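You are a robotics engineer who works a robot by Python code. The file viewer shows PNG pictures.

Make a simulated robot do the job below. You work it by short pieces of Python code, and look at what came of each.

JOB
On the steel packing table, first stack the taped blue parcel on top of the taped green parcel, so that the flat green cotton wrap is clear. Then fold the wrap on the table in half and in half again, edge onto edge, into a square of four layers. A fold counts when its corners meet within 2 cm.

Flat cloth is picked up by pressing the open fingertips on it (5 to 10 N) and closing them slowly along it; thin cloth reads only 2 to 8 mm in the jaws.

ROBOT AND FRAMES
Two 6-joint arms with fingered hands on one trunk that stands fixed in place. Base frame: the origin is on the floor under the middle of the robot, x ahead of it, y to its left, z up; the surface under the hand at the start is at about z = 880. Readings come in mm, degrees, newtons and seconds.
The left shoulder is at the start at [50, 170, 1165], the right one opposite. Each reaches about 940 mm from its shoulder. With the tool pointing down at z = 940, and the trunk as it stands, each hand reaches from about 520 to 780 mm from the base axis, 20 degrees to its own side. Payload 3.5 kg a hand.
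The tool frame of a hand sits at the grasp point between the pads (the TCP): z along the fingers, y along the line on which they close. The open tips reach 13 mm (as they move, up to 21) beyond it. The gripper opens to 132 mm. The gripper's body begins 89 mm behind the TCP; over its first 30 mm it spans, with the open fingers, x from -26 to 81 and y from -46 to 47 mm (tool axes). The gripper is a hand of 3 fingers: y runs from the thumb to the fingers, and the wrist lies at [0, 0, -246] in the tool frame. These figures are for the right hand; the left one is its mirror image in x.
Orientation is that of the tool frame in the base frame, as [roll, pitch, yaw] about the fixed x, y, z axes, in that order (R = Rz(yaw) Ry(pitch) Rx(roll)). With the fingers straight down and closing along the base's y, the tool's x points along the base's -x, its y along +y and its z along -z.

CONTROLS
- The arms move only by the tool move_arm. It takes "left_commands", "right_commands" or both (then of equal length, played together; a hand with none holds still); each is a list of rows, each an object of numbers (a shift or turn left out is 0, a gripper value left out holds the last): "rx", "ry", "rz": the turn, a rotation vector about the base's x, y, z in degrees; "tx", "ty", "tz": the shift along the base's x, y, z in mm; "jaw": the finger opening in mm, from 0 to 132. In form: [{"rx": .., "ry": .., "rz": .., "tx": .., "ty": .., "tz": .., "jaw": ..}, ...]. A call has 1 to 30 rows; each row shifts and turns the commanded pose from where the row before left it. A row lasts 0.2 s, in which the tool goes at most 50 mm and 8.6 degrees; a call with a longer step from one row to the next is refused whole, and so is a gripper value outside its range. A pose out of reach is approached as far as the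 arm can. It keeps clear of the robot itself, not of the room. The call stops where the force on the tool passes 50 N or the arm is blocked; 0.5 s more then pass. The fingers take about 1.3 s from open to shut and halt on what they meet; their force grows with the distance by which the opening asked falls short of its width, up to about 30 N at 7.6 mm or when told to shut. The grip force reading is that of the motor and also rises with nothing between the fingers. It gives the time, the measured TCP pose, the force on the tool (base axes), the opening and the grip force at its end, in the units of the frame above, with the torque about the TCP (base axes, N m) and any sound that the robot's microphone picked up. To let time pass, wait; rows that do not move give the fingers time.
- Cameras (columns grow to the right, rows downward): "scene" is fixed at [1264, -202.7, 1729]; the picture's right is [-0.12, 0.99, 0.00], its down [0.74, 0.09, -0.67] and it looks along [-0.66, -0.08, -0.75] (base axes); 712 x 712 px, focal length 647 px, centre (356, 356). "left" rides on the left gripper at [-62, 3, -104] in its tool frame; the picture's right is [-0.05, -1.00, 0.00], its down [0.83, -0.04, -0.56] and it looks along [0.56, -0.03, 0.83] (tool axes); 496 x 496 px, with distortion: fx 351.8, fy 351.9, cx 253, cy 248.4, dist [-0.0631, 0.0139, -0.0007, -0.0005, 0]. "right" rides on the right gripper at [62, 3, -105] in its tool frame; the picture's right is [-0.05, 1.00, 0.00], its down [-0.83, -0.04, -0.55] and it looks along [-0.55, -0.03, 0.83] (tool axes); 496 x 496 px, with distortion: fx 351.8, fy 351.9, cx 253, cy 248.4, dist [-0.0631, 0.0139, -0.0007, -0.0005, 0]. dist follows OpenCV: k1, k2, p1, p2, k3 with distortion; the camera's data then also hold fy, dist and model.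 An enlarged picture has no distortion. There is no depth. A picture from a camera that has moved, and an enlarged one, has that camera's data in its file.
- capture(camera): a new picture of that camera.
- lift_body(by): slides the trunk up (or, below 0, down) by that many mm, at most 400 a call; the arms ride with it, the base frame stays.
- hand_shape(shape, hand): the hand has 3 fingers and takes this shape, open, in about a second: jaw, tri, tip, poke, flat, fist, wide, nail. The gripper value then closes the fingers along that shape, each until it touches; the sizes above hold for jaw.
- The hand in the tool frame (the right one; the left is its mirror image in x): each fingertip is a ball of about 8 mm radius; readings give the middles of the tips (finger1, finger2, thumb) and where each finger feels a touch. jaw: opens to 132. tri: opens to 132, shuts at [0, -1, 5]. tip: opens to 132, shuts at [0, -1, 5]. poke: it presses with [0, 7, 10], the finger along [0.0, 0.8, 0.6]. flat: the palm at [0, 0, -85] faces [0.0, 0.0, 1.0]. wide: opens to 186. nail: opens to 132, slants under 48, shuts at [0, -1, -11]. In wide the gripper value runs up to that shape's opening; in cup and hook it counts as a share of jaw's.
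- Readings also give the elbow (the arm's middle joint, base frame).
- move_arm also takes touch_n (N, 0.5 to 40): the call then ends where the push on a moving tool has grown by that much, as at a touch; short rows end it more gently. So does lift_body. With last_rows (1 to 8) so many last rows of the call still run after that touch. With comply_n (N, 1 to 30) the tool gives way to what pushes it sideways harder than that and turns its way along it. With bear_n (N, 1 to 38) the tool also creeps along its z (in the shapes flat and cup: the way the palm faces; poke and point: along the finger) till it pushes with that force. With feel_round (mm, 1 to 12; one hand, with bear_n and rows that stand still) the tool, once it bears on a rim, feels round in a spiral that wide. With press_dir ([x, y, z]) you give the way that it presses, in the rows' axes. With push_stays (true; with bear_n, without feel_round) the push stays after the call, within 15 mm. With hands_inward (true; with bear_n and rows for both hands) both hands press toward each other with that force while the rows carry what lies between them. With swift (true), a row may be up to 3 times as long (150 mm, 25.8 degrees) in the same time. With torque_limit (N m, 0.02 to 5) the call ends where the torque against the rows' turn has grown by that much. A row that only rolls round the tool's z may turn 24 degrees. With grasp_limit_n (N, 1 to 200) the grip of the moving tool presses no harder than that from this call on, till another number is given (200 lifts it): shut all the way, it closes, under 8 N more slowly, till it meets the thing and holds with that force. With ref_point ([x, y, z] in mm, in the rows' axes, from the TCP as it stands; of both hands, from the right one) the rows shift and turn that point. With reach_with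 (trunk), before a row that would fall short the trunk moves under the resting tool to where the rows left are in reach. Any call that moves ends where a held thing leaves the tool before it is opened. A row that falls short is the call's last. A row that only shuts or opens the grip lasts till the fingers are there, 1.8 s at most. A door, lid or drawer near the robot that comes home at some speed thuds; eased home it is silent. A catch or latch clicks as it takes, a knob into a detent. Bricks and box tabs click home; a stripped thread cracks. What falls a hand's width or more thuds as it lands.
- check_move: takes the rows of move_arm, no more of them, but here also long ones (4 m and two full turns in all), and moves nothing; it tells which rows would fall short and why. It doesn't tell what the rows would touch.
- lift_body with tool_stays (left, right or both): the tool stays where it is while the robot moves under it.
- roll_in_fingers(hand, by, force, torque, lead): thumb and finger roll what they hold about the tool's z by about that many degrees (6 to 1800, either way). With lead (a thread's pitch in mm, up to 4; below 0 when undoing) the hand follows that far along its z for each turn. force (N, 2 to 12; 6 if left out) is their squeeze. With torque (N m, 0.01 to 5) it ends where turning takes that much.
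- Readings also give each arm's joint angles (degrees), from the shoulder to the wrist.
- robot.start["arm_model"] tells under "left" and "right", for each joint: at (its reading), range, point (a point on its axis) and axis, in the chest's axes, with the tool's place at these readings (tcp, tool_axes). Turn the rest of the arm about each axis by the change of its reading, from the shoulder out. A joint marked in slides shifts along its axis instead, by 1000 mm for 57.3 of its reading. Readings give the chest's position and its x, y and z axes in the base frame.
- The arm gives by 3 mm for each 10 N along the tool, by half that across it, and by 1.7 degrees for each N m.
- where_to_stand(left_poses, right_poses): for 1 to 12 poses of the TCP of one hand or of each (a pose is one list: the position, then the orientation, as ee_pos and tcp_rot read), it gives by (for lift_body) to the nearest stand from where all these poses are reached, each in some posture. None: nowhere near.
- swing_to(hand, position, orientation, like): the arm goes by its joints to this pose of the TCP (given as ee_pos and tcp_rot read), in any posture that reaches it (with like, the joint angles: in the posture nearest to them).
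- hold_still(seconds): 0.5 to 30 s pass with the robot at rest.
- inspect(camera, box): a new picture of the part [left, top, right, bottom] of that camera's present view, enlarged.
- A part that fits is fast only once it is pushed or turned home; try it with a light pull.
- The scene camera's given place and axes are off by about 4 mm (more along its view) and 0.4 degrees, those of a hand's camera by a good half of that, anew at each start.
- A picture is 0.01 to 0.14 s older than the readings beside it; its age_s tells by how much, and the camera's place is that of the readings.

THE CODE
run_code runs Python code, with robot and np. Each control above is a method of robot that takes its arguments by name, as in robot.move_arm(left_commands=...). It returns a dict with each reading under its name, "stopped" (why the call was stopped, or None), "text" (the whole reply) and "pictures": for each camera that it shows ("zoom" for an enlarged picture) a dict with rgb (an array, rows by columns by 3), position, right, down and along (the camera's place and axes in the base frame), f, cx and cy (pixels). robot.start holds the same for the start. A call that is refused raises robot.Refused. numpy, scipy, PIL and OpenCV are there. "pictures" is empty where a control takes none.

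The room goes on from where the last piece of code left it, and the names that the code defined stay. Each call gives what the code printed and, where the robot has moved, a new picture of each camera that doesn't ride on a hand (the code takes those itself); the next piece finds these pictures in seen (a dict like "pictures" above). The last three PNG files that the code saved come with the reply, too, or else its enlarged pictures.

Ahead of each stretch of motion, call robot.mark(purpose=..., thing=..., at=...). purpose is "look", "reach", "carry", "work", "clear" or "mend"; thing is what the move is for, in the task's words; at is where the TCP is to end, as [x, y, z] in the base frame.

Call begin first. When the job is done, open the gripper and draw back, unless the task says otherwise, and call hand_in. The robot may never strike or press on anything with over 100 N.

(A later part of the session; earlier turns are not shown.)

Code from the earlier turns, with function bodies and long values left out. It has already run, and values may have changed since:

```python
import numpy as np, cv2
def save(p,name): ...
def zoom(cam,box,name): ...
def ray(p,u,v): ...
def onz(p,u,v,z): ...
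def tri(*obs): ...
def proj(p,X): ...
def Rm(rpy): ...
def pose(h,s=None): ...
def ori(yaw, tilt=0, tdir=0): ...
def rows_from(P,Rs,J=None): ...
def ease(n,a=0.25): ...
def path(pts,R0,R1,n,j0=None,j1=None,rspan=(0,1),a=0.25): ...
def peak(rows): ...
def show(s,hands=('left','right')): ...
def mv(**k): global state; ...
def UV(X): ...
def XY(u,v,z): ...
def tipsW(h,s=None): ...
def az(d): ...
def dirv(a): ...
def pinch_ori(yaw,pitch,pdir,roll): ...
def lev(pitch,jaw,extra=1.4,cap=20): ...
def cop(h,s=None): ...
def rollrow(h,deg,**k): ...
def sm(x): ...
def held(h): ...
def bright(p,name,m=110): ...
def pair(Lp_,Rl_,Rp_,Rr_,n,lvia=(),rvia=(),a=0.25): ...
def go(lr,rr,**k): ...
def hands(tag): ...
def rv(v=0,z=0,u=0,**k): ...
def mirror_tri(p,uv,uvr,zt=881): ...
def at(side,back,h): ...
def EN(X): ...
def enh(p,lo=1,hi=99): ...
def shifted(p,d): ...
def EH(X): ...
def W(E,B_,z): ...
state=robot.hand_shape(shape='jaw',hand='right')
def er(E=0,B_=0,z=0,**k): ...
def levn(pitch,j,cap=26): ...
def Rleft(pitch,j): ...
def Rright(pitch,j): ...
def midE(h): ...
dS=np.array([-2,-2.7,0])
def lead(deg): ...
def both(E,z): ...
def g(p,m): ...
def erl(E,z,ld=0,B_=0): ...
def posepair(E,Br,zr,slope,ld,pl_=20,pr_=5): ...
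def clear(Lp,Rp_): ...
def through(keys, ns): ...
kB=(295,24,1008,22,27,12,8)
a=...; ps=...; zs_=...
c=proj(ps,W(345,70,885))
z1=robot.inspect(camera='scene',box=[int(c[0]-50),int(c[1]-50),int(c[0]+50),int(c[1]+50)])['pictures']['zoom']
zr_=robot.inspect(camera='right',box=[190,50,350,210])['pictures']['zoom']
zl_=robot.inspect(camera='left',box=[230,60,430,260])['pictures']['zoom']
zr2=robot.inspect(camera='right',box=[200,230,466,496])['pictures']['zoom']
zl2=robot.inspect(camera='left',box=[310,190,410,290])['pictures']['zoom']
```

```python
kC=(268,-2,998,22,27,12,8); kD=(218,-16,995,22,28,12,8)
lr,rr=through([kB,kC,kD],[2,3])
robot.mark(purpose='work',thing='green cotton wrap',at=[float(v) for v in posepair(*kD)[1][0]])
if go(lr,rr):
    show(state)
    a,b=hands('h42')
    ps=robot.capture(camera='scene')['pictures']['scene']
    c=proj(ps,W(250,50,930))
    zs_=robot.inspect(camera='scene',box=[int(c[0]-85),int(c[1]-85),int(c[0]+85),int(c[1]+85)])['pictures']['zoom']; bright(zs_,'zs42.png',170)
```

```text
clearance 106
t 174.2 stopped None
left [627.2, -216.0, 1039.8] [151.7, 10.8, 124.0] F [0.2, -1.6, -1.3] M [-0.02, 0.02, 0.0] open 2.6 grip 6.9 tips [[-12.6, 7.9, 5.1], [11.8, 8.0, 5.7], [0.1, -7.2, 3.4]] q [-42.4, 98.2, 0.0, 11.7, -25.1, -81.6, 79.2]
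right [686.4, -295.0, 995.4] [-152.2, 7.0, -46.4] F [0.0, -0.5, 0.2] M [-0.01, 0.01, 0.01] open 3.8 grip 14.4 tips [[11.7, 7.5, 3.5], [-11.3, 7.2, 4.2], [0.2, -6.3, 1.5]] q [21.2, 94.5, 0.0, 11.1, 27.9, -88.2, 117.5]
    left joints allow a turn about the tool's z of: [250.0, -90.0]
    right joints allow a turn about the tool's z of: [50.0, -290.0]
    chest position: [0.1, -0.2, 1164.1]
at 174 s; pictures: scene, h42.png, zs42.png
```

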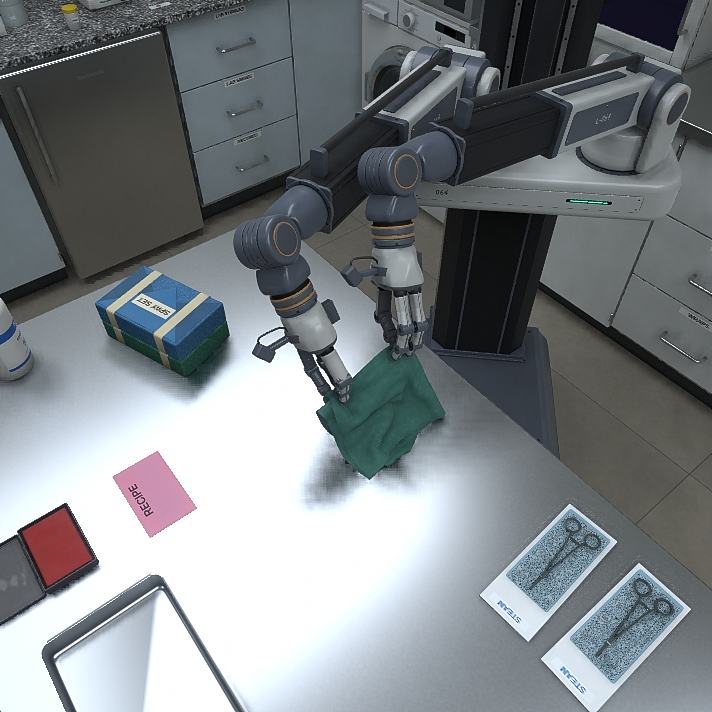

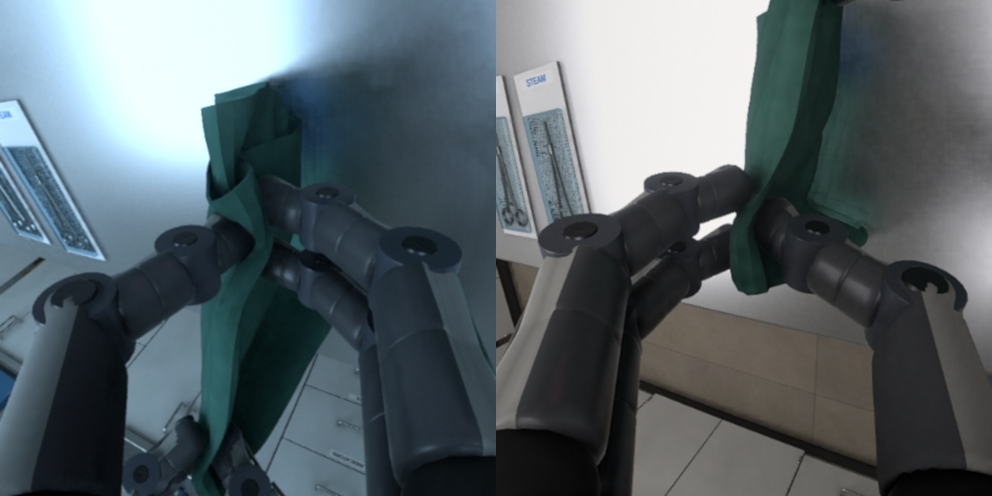

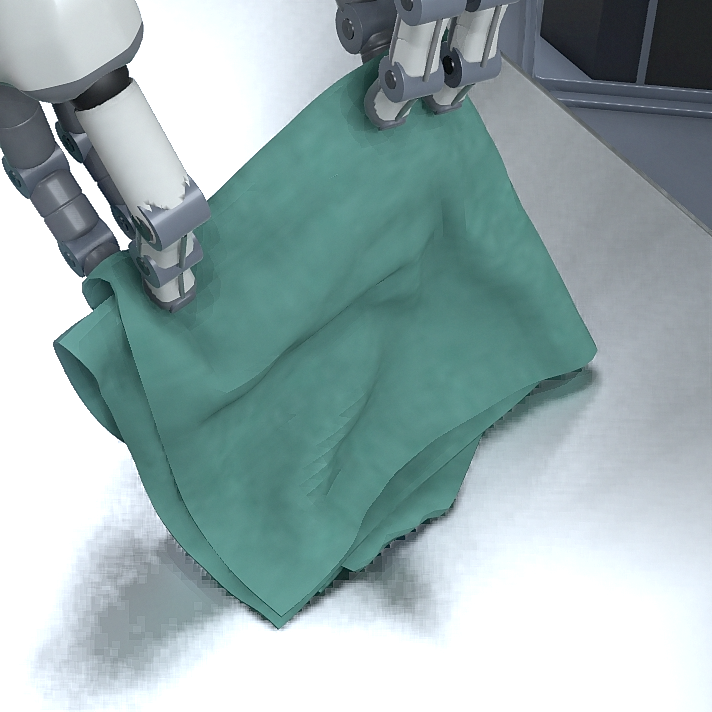

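```python
zl_=robot.inspect(camera='left',box=[260,130,400,270])['pictures']['zoom']; bright(zl_,'zl42.png',130)
S=shifted(zs_,dS)
for nm,(u,v),z in [('R',(278,628),884),('N',(283,616),887),('F',(345,570),884),('a',(360,572),884),('b',(450,512),884),('c',(483,435),884),('cR',(597,353),895),('edge1',(500,55),880.5),('edge2',(711,236),880.5)]:
    print(nm,EH(onz(S,u,v,z)).round(1))
for nm,(u,v) in [('cF',(368,238)),('bend',(312,197))]: print(nm,EH(onz(b,u,v,884)).round(1))
for u,v in [(2,282),(200,318),(470,366)]: print('edgeL',EH(onz(b,u,v,880.5)).round(1))
c=proj(ps,W(285,30,885))
z1=robot.inspect(camera='scene',box=[int(c[0]-40),int(c[1]-40),int(c[0]+40),int(c[1]+40)])['pictures']['zoom']; bright(z1,'zs42b.png',170)
```

```text
R [301.8 -21.4 884. ]
N [300.2 -18.2 887. ]
F [295.1  12.4 884. ]
a [298.8  16.5 884. ]
b [295.8  59.2 884. ]
c [274.9  90.  884. ]
cR [274. 144. 895.]
edge1 [119.2 216.  880.5]
edge2 [245.4 227.  880.5]
cF [189.8  64.7 884. ]
bend [231.2  42.5 884. ]
edgeL [940.8 451.3 880.5]
edgeL [362.8 253.7 880.5]
edgeL [ 91.7 166.5 880.5]
at 174 s; pictures: zl42.png, zs42b.png
```

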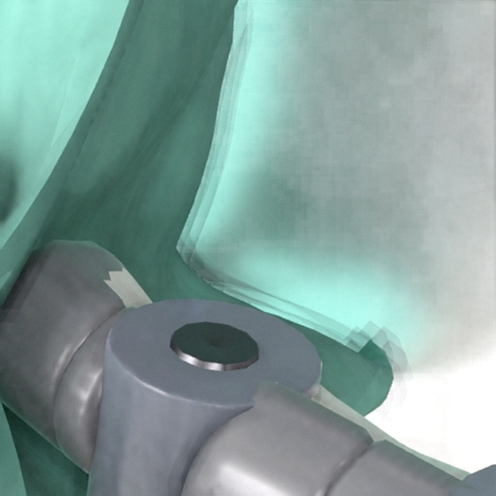

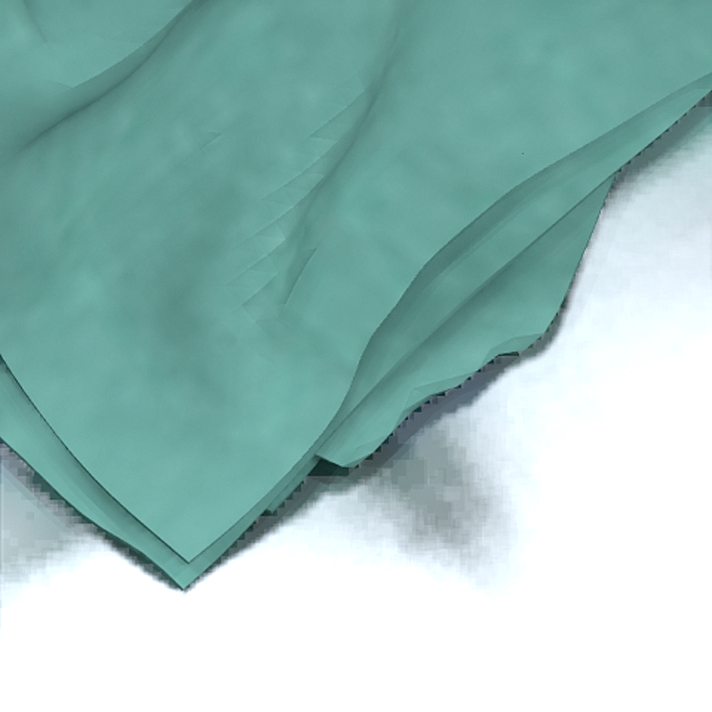

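```python
for nm,(u,v) in [('cFtip',(365,345)),('cFout',(392,385)),('bend',(180,250))]: print(nm,EH(onz(zl_,u,v,884)).round(1))
for u,v in [(2,282),(200,318),(470,366)]: print('edgeL',EH(onz(a,u,v,880.5)).round(1))
S=shifted(z1,dS)
for nm,(u,v),z in [('R',(184,589),884),('N',(189,562),888),('L?',(268,515),882),('F?',(348,467),886),('Fe',(318,457),886)]: print(nm,EH(onz(S,u,v,z)).round(1))
print(EH(pose('left')[0]),EH(pose('right')[0]))
```

```text
cFtip [203.5 120.7 884. ]
cFout [196.7 128.3 884. ]
bend [246.  106.5 884. ]
edgeL [744.7 316.6 880.5]
edgeL [354.2 251.3 880.5]
edgeL [108.8 213.8 880.5]
R [302.4 -21.2 884. ]
N [300.5 -19.  888. ]
L? [297.3  -0.5 882. ]
F? [298.9  14.8 886. ]
Fe [294.5  11.6 886. ]
[ 220.7   82.5 1039.8] [215.6 -16.1 995.4]
at 174 s; pictures: none, as the robot has not moved
```

```python
for k in [(315,125,1072,0,26,12,8),(315,125,1072,0,26,20,5),(250,125,1000,0,26,12,8),(200,60,960,0,28,12,8),(200,60,960,0,28,20,5),(140,40,907,0,30,12,8),(140,40,907,0,30,20,5),(140,40,907,0,40,20,5)]:
    L_,R_=posepair(*k); print(k,clear(L_,R_),L_[0].round(),R_[0].round())
kE=(318,122,1074,0,26,16,6)
lr,rr=through([kD,(240,10,1040,14,27,13,8),kE],[2,5])
print(robot.check_move(left_commands=lr,right_commands=rr)['text'])
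print([round(np.linalg.norm([r['tx'],r['ty'],r['tz']])) for r in rr])
```

```text
(315, 125, 1072, 0, 26, 12, 8) 143 [ 605.  -39. 1073.] [ 671. -124. 1072.]
(315, 125, 1072, 0, 26, 20, 5) 161 [ 605.  -39. 1073.] [ 671. -124. 1072.]
(250, 125, 1000, 0, 26, 12, 8) 129 [ 555.  -81. 1001.] [ 621. -166. 1000.]
(200, 60, 960, 0, 28, 12, 8) 103 [ 558. -163.  961.] [ 625. -247.  960.]
(200, 60, 960, 0, 28, 20, 5) 120 [ 558. -163.  961.] [ 625. -247.  960.]
(140, 40, 907, 0, 30, 12, 8) 83 [ 525. -217.  908.] [ 591. -301.  907.]
(140, 40, 907, 0, 30, 20, 5) 100 [ 525. -217.  908.] [ 591. -301.  907.]
(140, 40, 907, 0, 40, 20, 5) 93 [ 525. -217.  908.] [ 591. -301.  907.]
clearance 112
every row is in reach
left fingertips at the last pose, as now bent (base frame): [[623.0, -45.0, 1075.0], [610.0, -26.0, 1069.0], [605.0, -44.0, 1068.0]]
right fingertips at the last pose, as now bent (base frame): [[680.0, -135.0, 1065.0], [664.0, -118.0, 1068.0], [681.0, -119.0, 1075.0]]
[31, 26, 24, 26, 28, 31, 33]
at 174 s; pictures: scene
```

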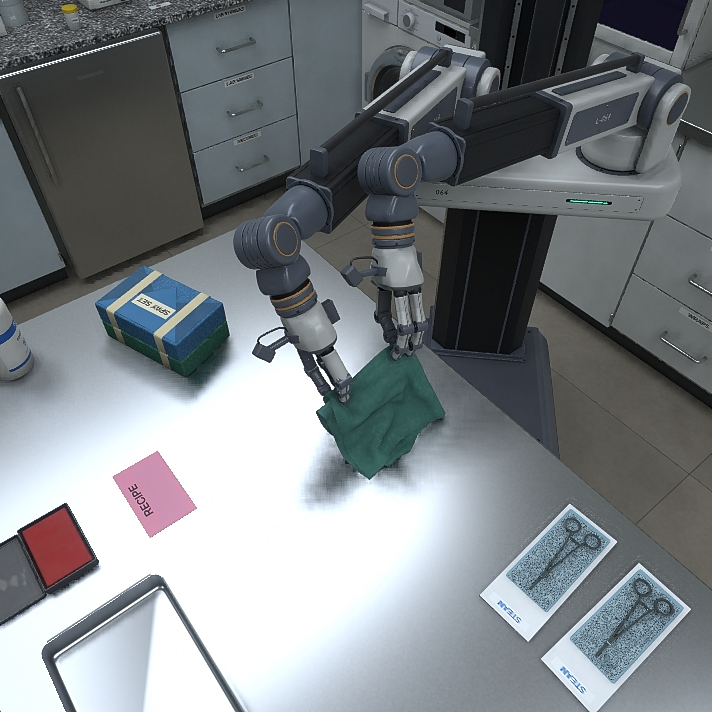

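```python
kE=(355,140,1072,0,26,20,5)
lr,rr=through([kD,(246,2,1048,12,27,15,7),(300,70,1074,3,26,19,5),(348,132,1074,0,26,20,5),kE],[3,3,3,2])
print([round(np.linalg.norm([r['tx'],r['ty'],r['tz']])) for r in rr])
robot.mark(purpose='mend',thing='green cotton wrap',at=[float(v) for v in posepair(*kE)[1][0]])
if go(lr,rr):
    show(state)
    a,b=hands('h43')
    ps=robot.capture(camera='scene')['pictures']['scene']
    c=proj(ps,W(355,200,970))
    zs_=robot.inspect(camera='scene',box=[int(c[0]-85),int(c[1]-85),int(c[0]+85),int(c[1]+85)])['pictures']['zoom']; bright(zs_,'zs43.png',170)
```

```text
clearance 110
[22, 21, 20, 26, 34, 32, 31, 30, 18, 7, 3]
t 177.7 stopped None
left [625.9, -2.9, 1071.8] [152.7, 17.7, 121.0] F [0.3, -0.6, 0.7] M [-0.03, 0.03, 0.03] open 2.7 grip 6.4 tips [[-12.6, 7.9, 5.1], [12.3, 8.6, 4.0], [0.1, -7.2, 3.4]] q [-21.4, 103.7, 0.0, 4.0, -12.0, -73.7, 57.0]
right [693.1, -85.8, 1072.1] [-153.7, 4.5, -48.1] F [-0.9, 0.4, -0.5] M [-0.04, 0.01, -0.01] open 3.8 grip 15.1 tips [[11.7, 7.5, 3.5], [-11.3, 7.2, 4.2], [0.2, -6.3, 1.5]] q [0.4, 102.6, 0.0, 9.5, 20.6, -85.5, 140.2]
    left joints allow a turn about the tool's z of: [230.0, -110.0]
    right joints allow a turn about the tool's z of: [30.0, -310.0]
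    chest position: [0.1, 0.4, 1164.0]
at 178 s; pictures: scene, h43.png, zs43.png
```

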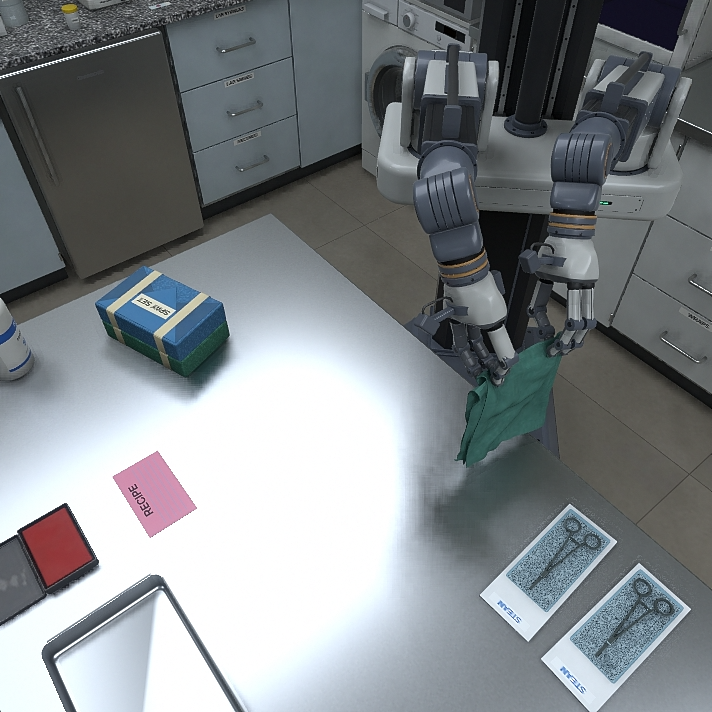

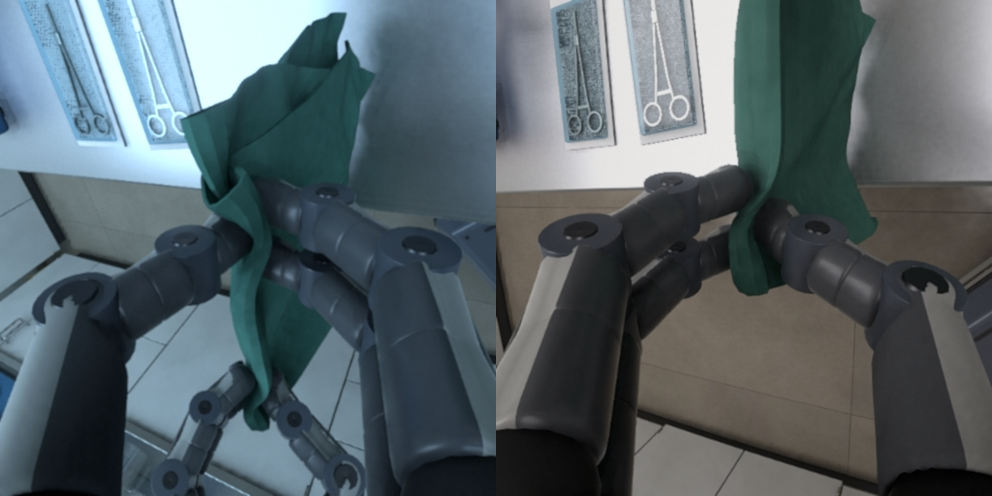

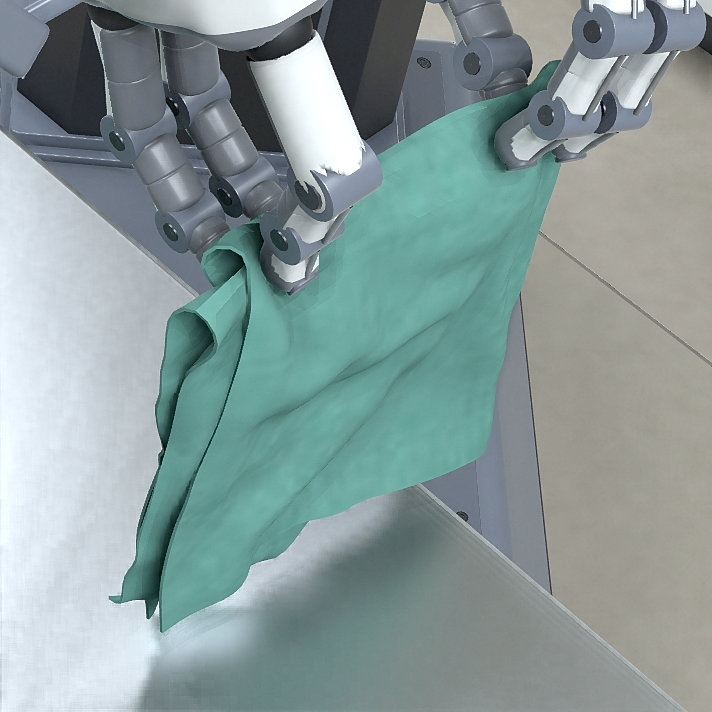

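```python
zr_=robot.inspect(camera='right',box=[270,0,400,130])['pictures']['zoom']; bright(zr_,'zr43.png',130)
c=proj(ps,W(362,125,910)); 
z1=robot.inspect(camera='scene',box=[int(c[0]-25),int(c[1]-30),int(c[0]+35),int(c[1]+30)])['pictures']['zoom']; bright(z1,'zs43b.png',200)
S=shifted(zs_,dS)
for nm,s_,r_ in [('R',(149,618),(345,13)),('N',(163,632),(331,14)),('L',(110,599),(347,40))]:
    X,res=tri((S,*s_),(b,*r_)); print(nm,EH(X).round(1),res)
X,res=tri((a,378,20),(b,374,73)); print('F',EH(X).round(1),res)
for uv in [(378,20),(362,60),(352,110),(350,150),(360,195),(380,222)]: print(uv,EH(onz(a,*uv,903)).round(1))
print('cR',EH(onz(S,484,456,910)).round(1), 'edge',EH(onz(S,420,486,880.5)).round(1),EH(onz(S,680,710,880.5)).round(1))
```

```text
R [369.   93.1 915.4] [5.1, 5.1]
N [376.9  93.2 916.6] [4.7, 4.7]
L [360.2  97.3 915.8] [6.4, 6.4]
F [345.6 123.5 903.6] [0.9, 0.9]
(378, 20) [344.8 123.4 903. ]
(362, 60) [353.1 149.  903. ]
(352, 110) [356.7 183.1 903. ]
(350, 150) [355.2 211.7 903. ]
(360, 195) [344.1 244.4 903. ]
(380, 222) [327.1 263.  903. ]
cR [382.5 248.9 910. ] edge [367.4 239.  880.5] [489.5 249.2 880.5]
at 178 s; pictures: zr43.png, zs43b.png
```

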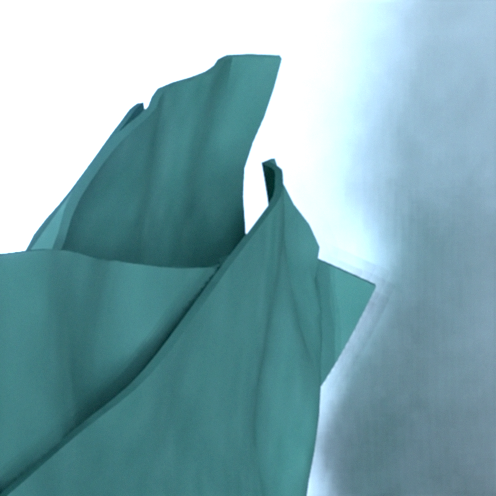

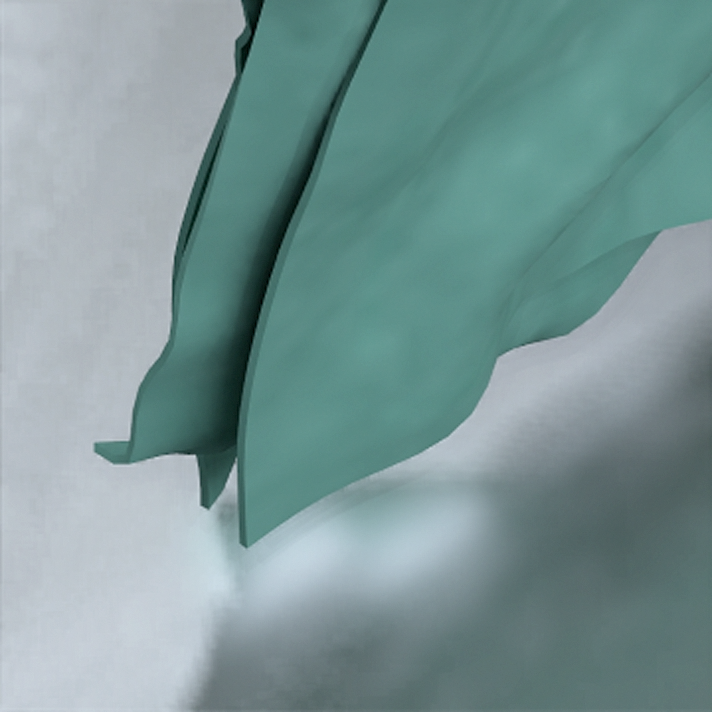

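```python
S=shifted(z1,dS)
for nm,s_,r_ in [('R',(95,446),(280,57)),('L',(207,508),(270,160)),('N',(246,547),(142,103)),('Rbend',(132,462),(228,57))]:
    X,res=tri((S,*s_),(zr_,*r_)); print(nm,EH(X).round(1),res)
zl_=robot.inspect(camera='left',box=[310,0,410,100])['pictures']['zoom']; bright(zl_,'zl43.png',90)
zl2=robot.inspect(camera='left',box=[310,160,410,260])['pictures']['zoom']; bright(zl2,'zl43b.png',90)
zr2=robot.inspect(camera='right',box=[320,20,390,110])['pictures']['zoom']; bright(zr2,'zr43b.png',90)
```

```text
R [362.8  86.7 927.5] [1.4, 1.4]
L [368.1 103.4 906.2] [1.4, 1.4]
N [384.4  92.4 928.5] [1.4, 1.4]
Rbend [369.5  86.2 933.1] [1.3, 1.3]
at 178 s; pictures: zl43.png, zl43b.png, zr43b.png
```

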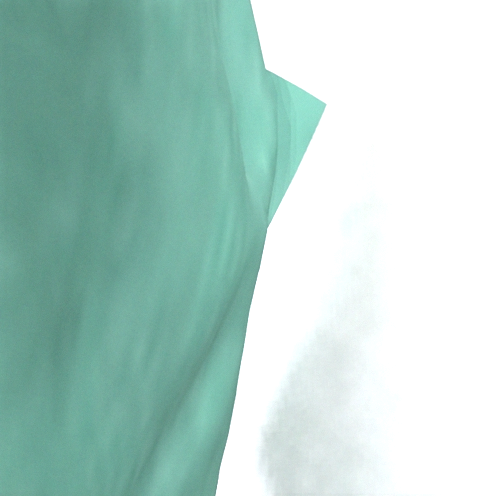

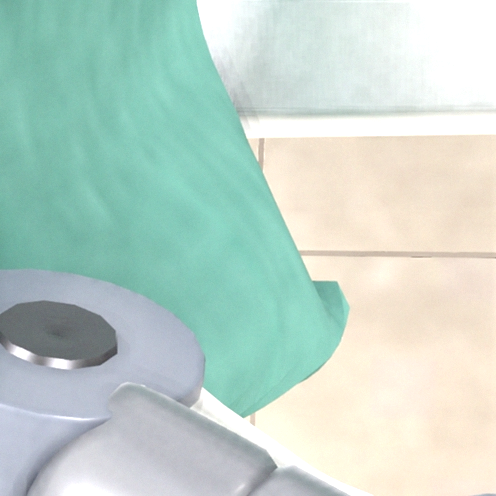

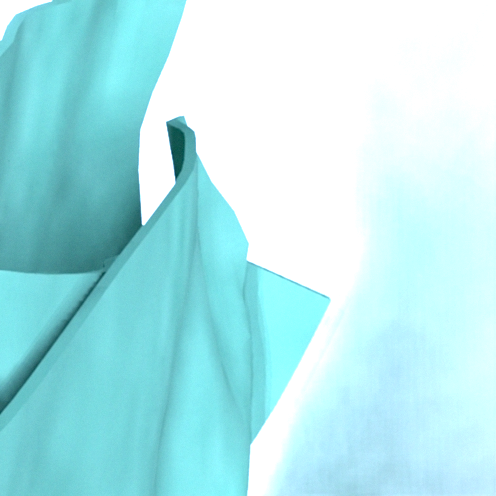

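```python
for uv in [(571,505),(481,594),(272,213)]: print(uv,EH(onz(shifted(ps,dS),*uv,881)).round())
kF=(135,112,1066,0,-6,20,5)
for k in [kF,(135,40,1066,0,-6,20,5),(200,80,1000,0,-8,20,5),(250,40,950,0,-8,20,5),(290,28,905,0,-8,20,5),(290,28,905,0,-14,20,5),(300,28,905,0,-8,20,0)]:
    L_,R_=posepair(*k)
    wr=R_[0]+R_[1].apply([0,0,-246]); wl=L_[0]+L_[1].apply([0,0,-246])
    print(k,clear(L_,R_),round(np.linalg.norm(wr-[50,-170,1165])),round(np.linalg.norm(wl-[50,170,1165])))
lr,rr=through([kE,(330,137,1072,0,22,20,5),(160,115,1067,0,-2,20,5),kF,(200,80,1000,0,-8,20,5),(290,28,905,0,-8,20,5)],[2,5,2,4,5])
print(robot.check_move(left_commands=lr,right_commands=rr)['text'])
```

```text
(571, 505) [496. 202. 881.]
(481, 594) [524.   7. 881.]
(272, 213) [-372.  175.  881.]
(135, 112, 1066, 0, -6, 20, 5) 146 550 484
(135, 40, 1066, 0, -6, 20, 5) 132 604 551
(200, 80, 1000, 0, -8, 20, 5) 151 609 525
(250, 40, 950, 0, -8, 20, 5) 153 669 579
(290, 28, 905, 0, -8, 20, 5) 158 705 609
(290, 28, 905, 0, -14, 20, 5) 160 724 621
(300, 28, 905, 0, -8, 20, 0) 146 699 614
clearance 146
right hand would fall short: row 18 (row 18: joint 3 at its end (1 is at the shoulder); short by 9.0 mm and 0.0 degrees; no clear posture reaches the last pose from here; it does with the tool turned by [-1.0, -15.0, 1.0] degrees about the base axes; with reach_with the robot looks for a place from which the rows are in reach)
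left fingertips at the last pose, as now bent (base frame): [[661.0, -135.0, 904.0], [646.0, -118.0, 897.0], [642.0, -135.0, 904.0]]
right fingertips at the last pose, as now bent (base frame): [[715.0, -229.0, 900.0], [700.0, -211.0, 902.0], [719.0, -211.0, 901.0]]
at 178 s; pictures: scene
```

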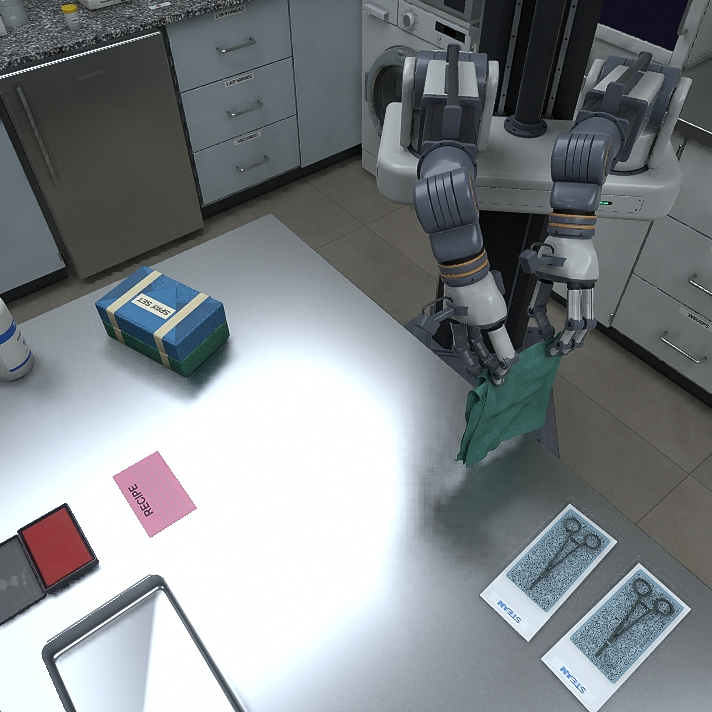

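```python
kF=(95,108,1066,0,-10,20,5)
n=10; t=np.clip(ease(n,0.3),0,1)
keys=[tuple(np.array(kE)+(np.array(kF)-np.array(kE))*ti) for ti in t]
lr,rr=through(keys,[1]*n)
print([round(np.linalg.norm([r['tx'],r['ty'],r['tz']])) for r in rr])
robot.mark(purpose='carry',thing='green cotton wrap',at=[float(v) for v in posepair(*kF)[1][0]])
if go(lr,rr):
    show(state)
    a,b=hands('h44')
    ps=robot.capture(camera='scene')['pictures']['scene']
    c=proj(ps,W(95,165,965))
    zs_=robot.inspect(camera='scene',box=[int(c[0]-75),int(c[1]-75),int(c[0]+75),int(c[1]+75)])['pictures']['zoom']; bright(zs_,'zs44.png',170)
```

```text
clearance 139
[12, 22, 33, 33, 33, 33, 33, 33, 22, 11]
t 181.5 stopped None
left [445.6, -193.3, 1067.6] [-169.4, 19.7, 133.4] F [2.1, -0.8, 0.1] M [0.01, 0.02, 0.05] open 2.5 grip 6.8 tips [[-12.1, 8.4, 3.5], [12.5, 7.6, 4.9], [-0.2, -8.4, 3.4]] q [-36.3, 105.9, 0.0, 3.3, 13.9, -88.2, 79.6]
right [514.0, -278.7, 1065.5] [170.2, 4.6, -51.4] F [-0.1, 0.3, 0.4] M [0.0, 0.03, 0.01] open 3.7 grip 14.8 tips [[11.7, 7.5, 3.5], [-11.3, 7.2, 4.2], [0.5, -5.6, 2.5]] q [10.8, 105.5, 0.0, 6.7, -5.0, -115.2, 128.3]
    left joints allow a turn about the tool's z of: [250.0, -90.0]
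    right joints allow a turn about the tool's z of: [40.0, -300.0]
    chest position: [-0.2, 0.2, 1164.0]
at 182 s; pictures: scene, h44.png, zs44.png
```

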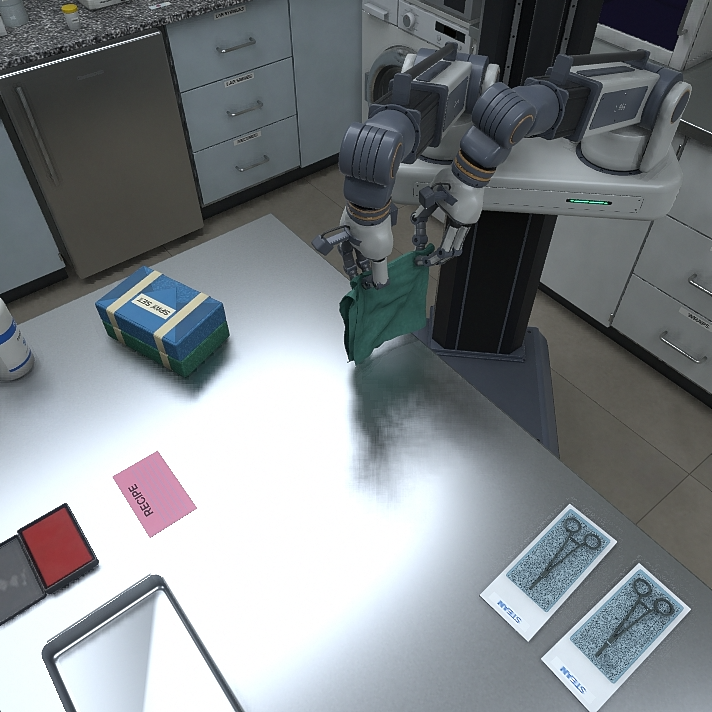

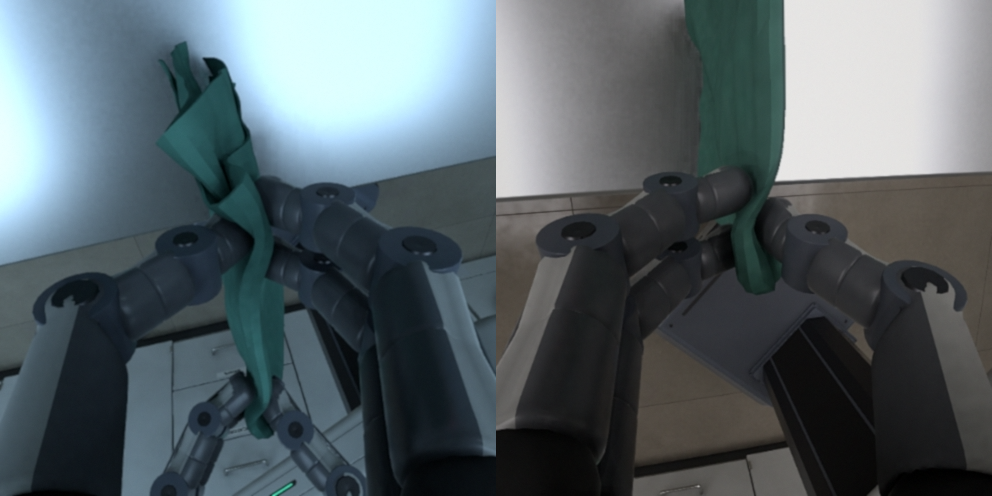

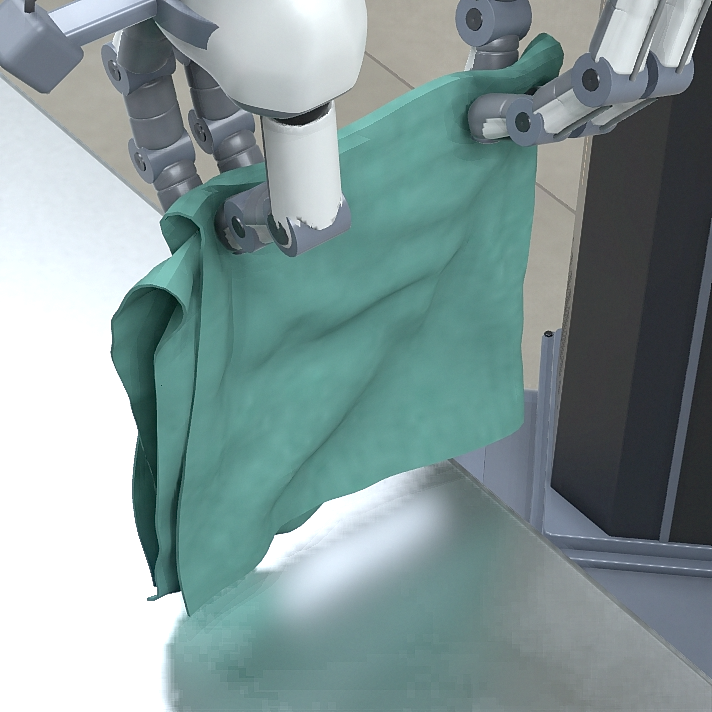

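```python
zr_=robot.inspect(camera='right',box=[140,25,270,155])['pictures']['zoom']; bright(zr_,'zr44.png',130)
c=proj(ps,W(95,75,915)); 
z1=robot.inspect(camera='scene',box=[int(c[0]-25),int(c[1]-30),int(c[0]+35),int(c[1]+30)])['pictures']['zoom']; bright(z1,'zs44b.png',200)
S=shifted(zs_,dS)
X,res=tri((S,190,616),(b,160,60)); print('N',EH(X).round(1),res)
X,res=tri((S,148,599),(b,187,42)); print('R',EH(X).round(1),res)
for z in (900,915,930): print('cR',EH(onz(S,522,428,z)).round(1),'mid',EH(onz(S,330,503,z)).round(1),EH(onz(S,270,545,z)).round(1))
for uv in [(190,20),(202,60),(203,110),(201,160),(205,225)]: print(uv,EH(onz(a,*uv,918)).round(1))
```

```text
N [122.3  73.6 911.9] [1.3, 1.3]
R [104.1  66.5 907.7] [0.3, 0.3]
cR [103.2 234.3 900. ] mid [ 95.3 151.4 900. ] [100.6 121.1 900. ]
cR [114.3 224.4 915. ] mid [106.5 143.  915. ] [111.7 113.2 915. ]
cR [125.3 214.4 930. ] mid [117.8 134.5 930. ] [122.8 105.3 930. ]
(190, 20) [115.6 100.6 918. ]
(202, 60) [106.9 125.4 918. ]
(203, 110) [105.4 158.7 918. ]
(201, 160) [106.1 193.7 918. ]
(205, 225) [102.2 242.  918. ]
at 182 s; pictures: zr44.png, zs44b.png
```

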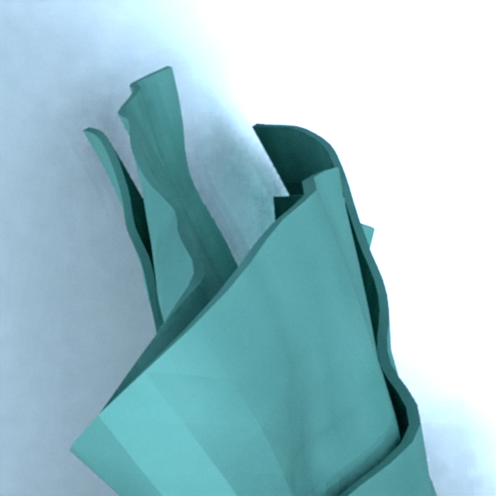

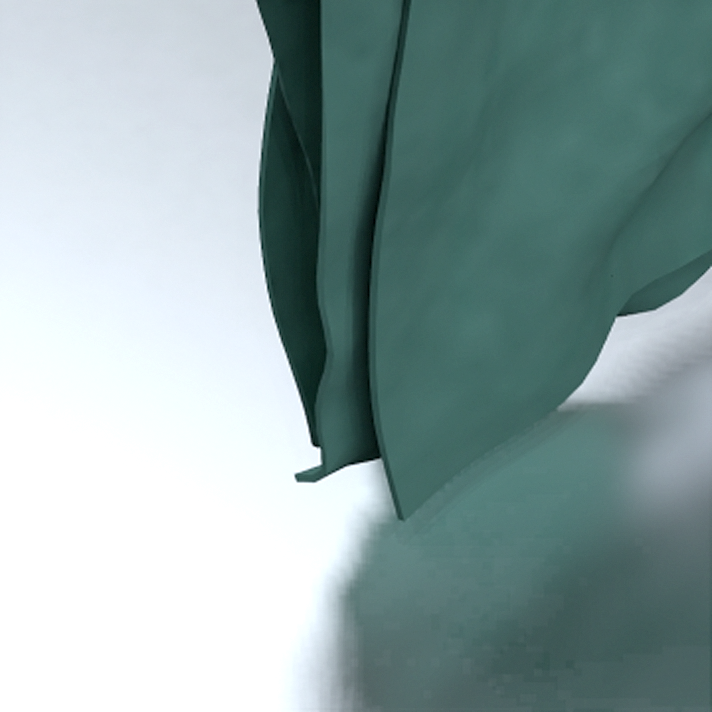

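```python
steps=[(-6,-15,0),(-8,-25,0),(-4,-20,-2),(64,-4,-22),(46,0,-38),(22,0,-20)]
keys=[kF]; 
for i,(dE,dB,dz) in enumerate(steps):
    k=list(keys[-1]); k[0]+=dE; k[1]+=dB; k[2]+=dz; keys.append(tuple(k))
kG=keys[-1]; print(kG)
lr,rr=through(keys,[1]*len(steps))
robot.mark(purpose='work',thing='green cotton wrap',at=[float(v) for v in posepair(*kG)[1][0]])
if go(lr,rr,swift=True):
    show(state)
    a,b=hands('h45')
    ps=robot.capture(camera='scene')['pictures']['scene']
    c=proj(ps,W(170,100,925))
    zs_=robot.inspect(camera='scene',box=[int(c[0]-75),int(c[1]-75),int(c[0]+75),int(c[1]+75)])['pictures']['zoom']; bright(zs_,'zs45.png',170)
```

```text
(209, 44, 984, 0, -10, 20, 5)
clearance 124
t 184.4 stopped None
left [576.6, -169.6, 983.8] [-169.4, 19.7, 133.4] F [-1.0, 0.2, -0.1] M [0.0, 0.04, 0.0] open 2.3 grip 7.0 tips [[-11.7, 8.0, 5.0], [11.7, 6.8, 3.5], [-0.2, -8.4, 3.4]] q [-26.4, 94.9, 0.0, 8.1, 17.0, -80.2, 67.2]
right [640.5, -254.2, 985.6] [169.6, 4.8, -50.8] F [0.6, -0.9, -1.9] M [-0.02, -0.03, -0.02] open 3.8 grip 15.1 tips [[11.7, 7.5, 3.5], [-11.3, 7.2, 4.2], [0.5, -5.6, 2.5]] q [6.4, 95.7, 0.0, 12.8, -4.1, -106.2, 133.3]
    left joints allow a turn about the tool's z of: [240.0, -100.0]
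    right joints allow a turn about the tool's z of: [40.0, -300.0]
    chest position: [0.2, 0.2, 1164.0]
at 185 s; pictures: scene, h45.png, zs45.png
```

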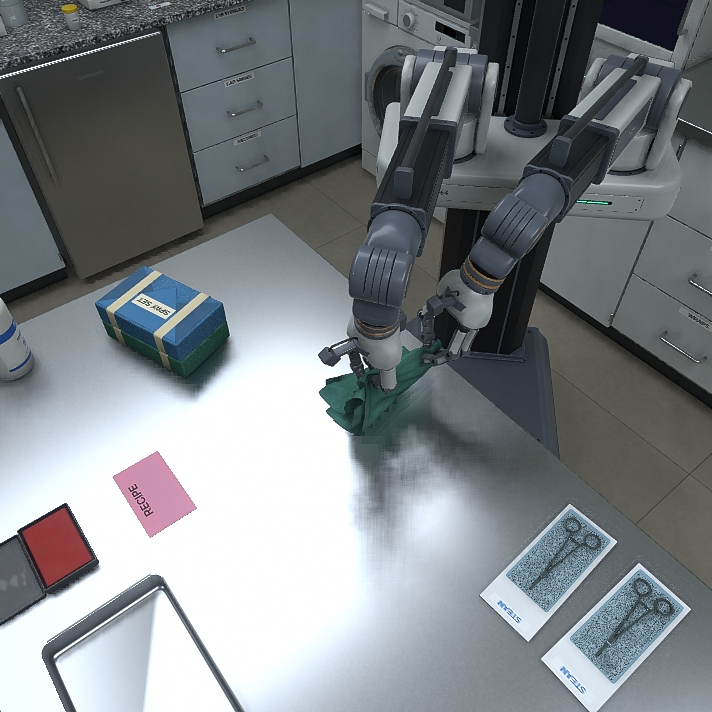

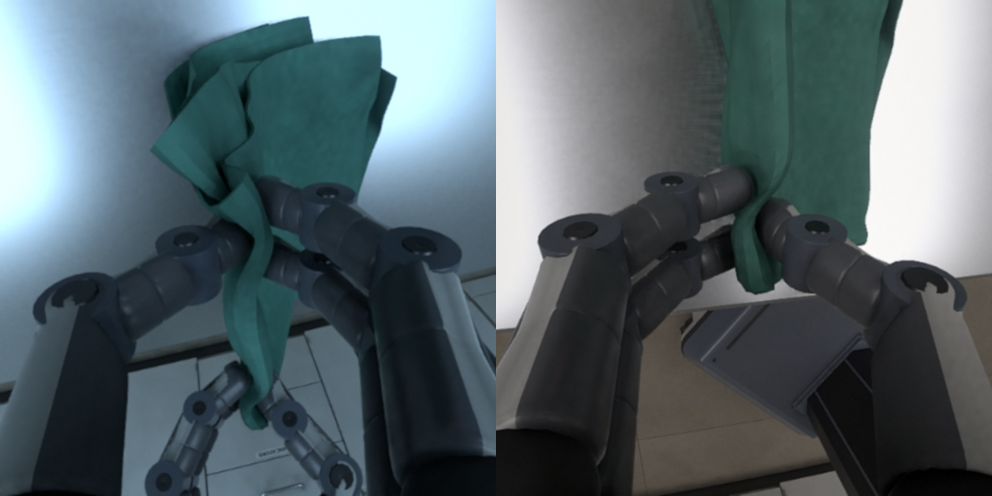

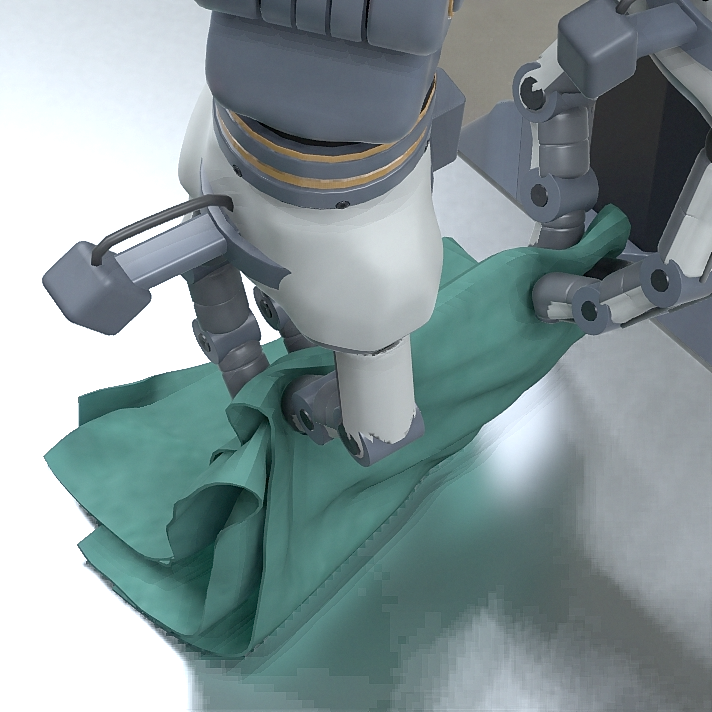

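```python
S=shifted(zs_,dS)
for nm,s_,r_ in [('L',(45,458),(380,36)),('F',(80,397),(397,77)),('R',(78,543),(308,16)),('N',(83,562),(297,17))]:
    X,res=tri((S,*s_),(b,*r_)); print(nm,EH(X).round(1),res,EH(onz(S,*s_,886)).round(1))
X,res=tri((S,450,238),(a,370,242)); print('cF',EH(X).round(1),res,EH(onz(S,450,238,886)).round(1))
for uv in [(402,20),(385,80),(372,150),(370,200)]: print(uv,EH(onz(a,*uv,888)).round(1))
zr_=robot.inspect(camera='right',box=[150,0,420,270])['pictures']['zoom']; bright(zr_,'zr45.png',130)
zl_=robot.inspect(camera='left',box=[180,0,450,270])['pictures']['zoom']; bright(zl_,'zl45.png',130)
```

```text
L [115.1   1.6 881.8] [0.1, 0.1] [118.2   0.1 886. ]
F [111.7  19.  900.5] [0.0, 0.0] [101.2  24.9 886. ]
R [158.9 -10.7 889.7] [0.2, 0.2] [156.3  -9.5 886. ]
N [161.9 -10.3 881.8] [0.7, 0.7] [164.1 -12.3 886. ]
cF [115.4 175.3 895. ] [1.6, 1.6] [110.9 180.6 886. ]
(402, 20) [105.3  38.  888. ]
(385, 80) [112.5  73.4 888. ]
(372, 150) [116.1 116.1 888. ]
(370, 200) [113.4 148.  888. ]
at 185 s; pictures: zr45.png, zl45.png
```

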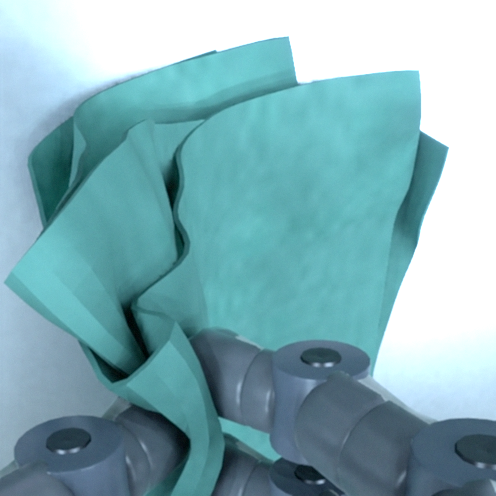

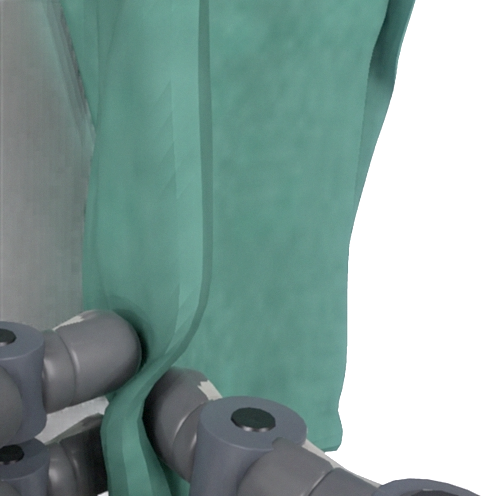

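```python
kH=(291,46,906,0,-10,20,4)
lr,rr=through([kG,(252,45,950,0,-10,20,5),(283,46,915,0,-10,20,4),kH],[3,3,2])
robot.mark(purpose='work',thing='green cotton wrap',at=[float(v) for v in posepair(*kH)[1][0]])
if go(lr,rr):
    show(state)
    a,b=hands('h46')
    ps=robot.capture(camera='scene')['pictures']['scene']
    c=proj(ps,W(210,90,895))
    zs_=robot.inspect(camera='scene',box=[int(c[0]-90),int(c[1]-90),int(c[0]+90),int(c[1]+90)])['pictures']['zoom']; bright(zs_,'zs46.png',170)
```

```text
clearance 150
t 186.7 stopped None
left [635.7, -115.6, 906.2] [-169.4, 19.7, 133.4] F [-0.5, 0.5, -0.2] M [0.0, -0.01, 0.01] open 2.3 grip 7.2 tips [[-11.7, 8.0, 5.0], [11.7, 6.8, 3.5], [-0.2, -8.4, 3.4]] q [-19.1, 87.2, 0.0, 10.0, 19.1, -75.1, 57.6]
right [704.0, -200.0, 905.8] [170.1, 4.4, -50.9] F [-0.1, 0.5, 0.4] M [0.0, -0.01, 0.01] open 3.8 grip 15.2 tips [[11.7, 7.5, 3.5], [-11.3, 7.2, 4.2], [0.5, -5.6, 2.5]] q [1.4, 88.7, 0.0, 15.8, -3.2, -98.9, 138.9]
    left joints allow a turn about the tool's z of: [230.0, -110.0]
    right joints allow a turn about the tool's z of: [30.0, -310.0]
    chest position: [0.3, 0.4, 1164.0]
at 187 s; pictures: scene, h46.png, zs46.png
```

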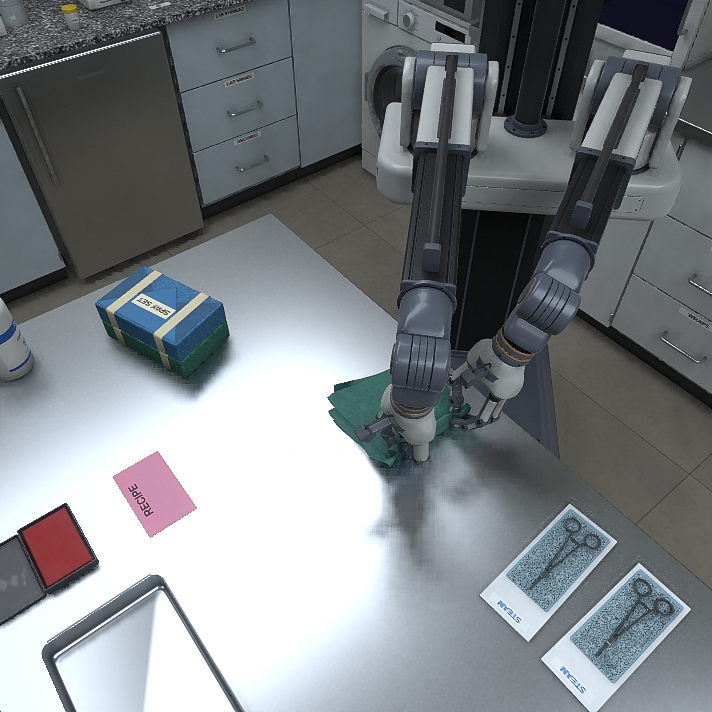

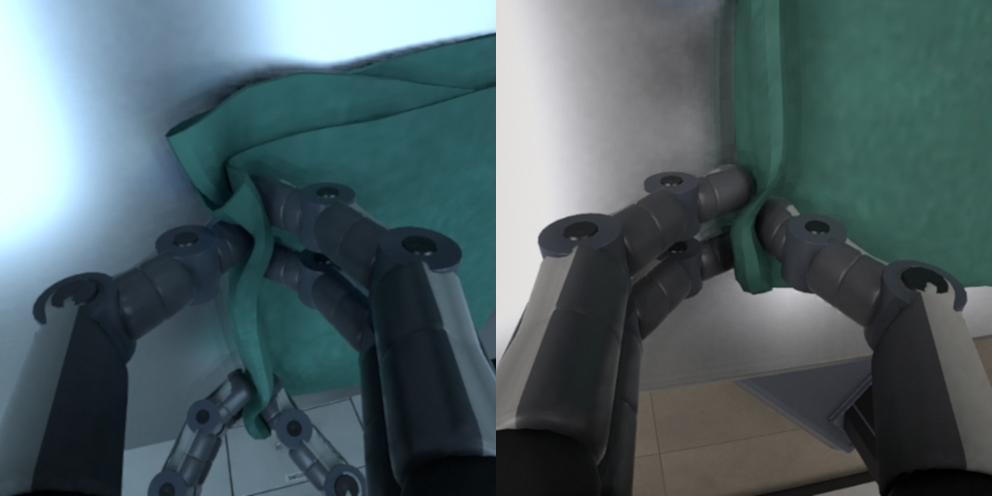

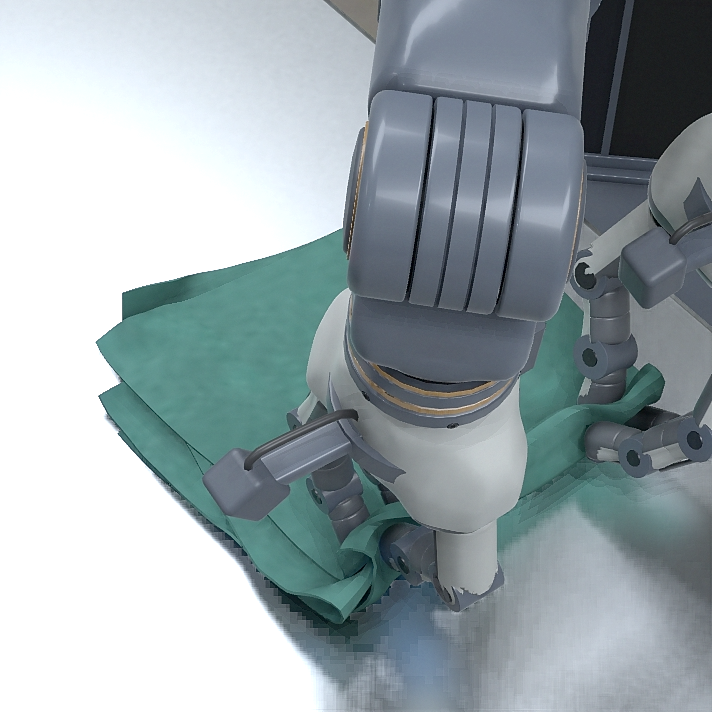

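```python
c=proj(ps,W(135,5,885))
z1=robot.inspect(camera='scene',box=[int(c[0]-35),int(c[1]-40),int(c[0]+45),int(c[1]+40)])['pictures']['zoom']; bright(z1,'zs46b.png',170)
S=shifted(zs_,dS)
for nm,s_,z in [('L',(97,343),885),('F',(123,293),899),('R',(98,396),889),('N',(118,432),882),('N2',(107,417),882)]:
    print(nm,EH(onz(S,*s_,z)).round(1))
zr_=robot.inspect(camera='right',box=[246,0,496,250])['pictures']['zoom']; bright(zr_,'zr46.png',100)
zl_=robot.inspect(camera='left',box=[246,150,496,400])['pictures']['zoom']; bright(zl_,'zl46.png',130)
```

```text
L [135.2   7.4 885. ]
F [128.1  25.  899. ]
R [161.6  -8.2 889. ]
N [177.1  -8.4 882. ]
N2 [168.2  -8.2 882. ]
at 187 s; pictures: zs46b.png, zr46.png, zl46.png
```

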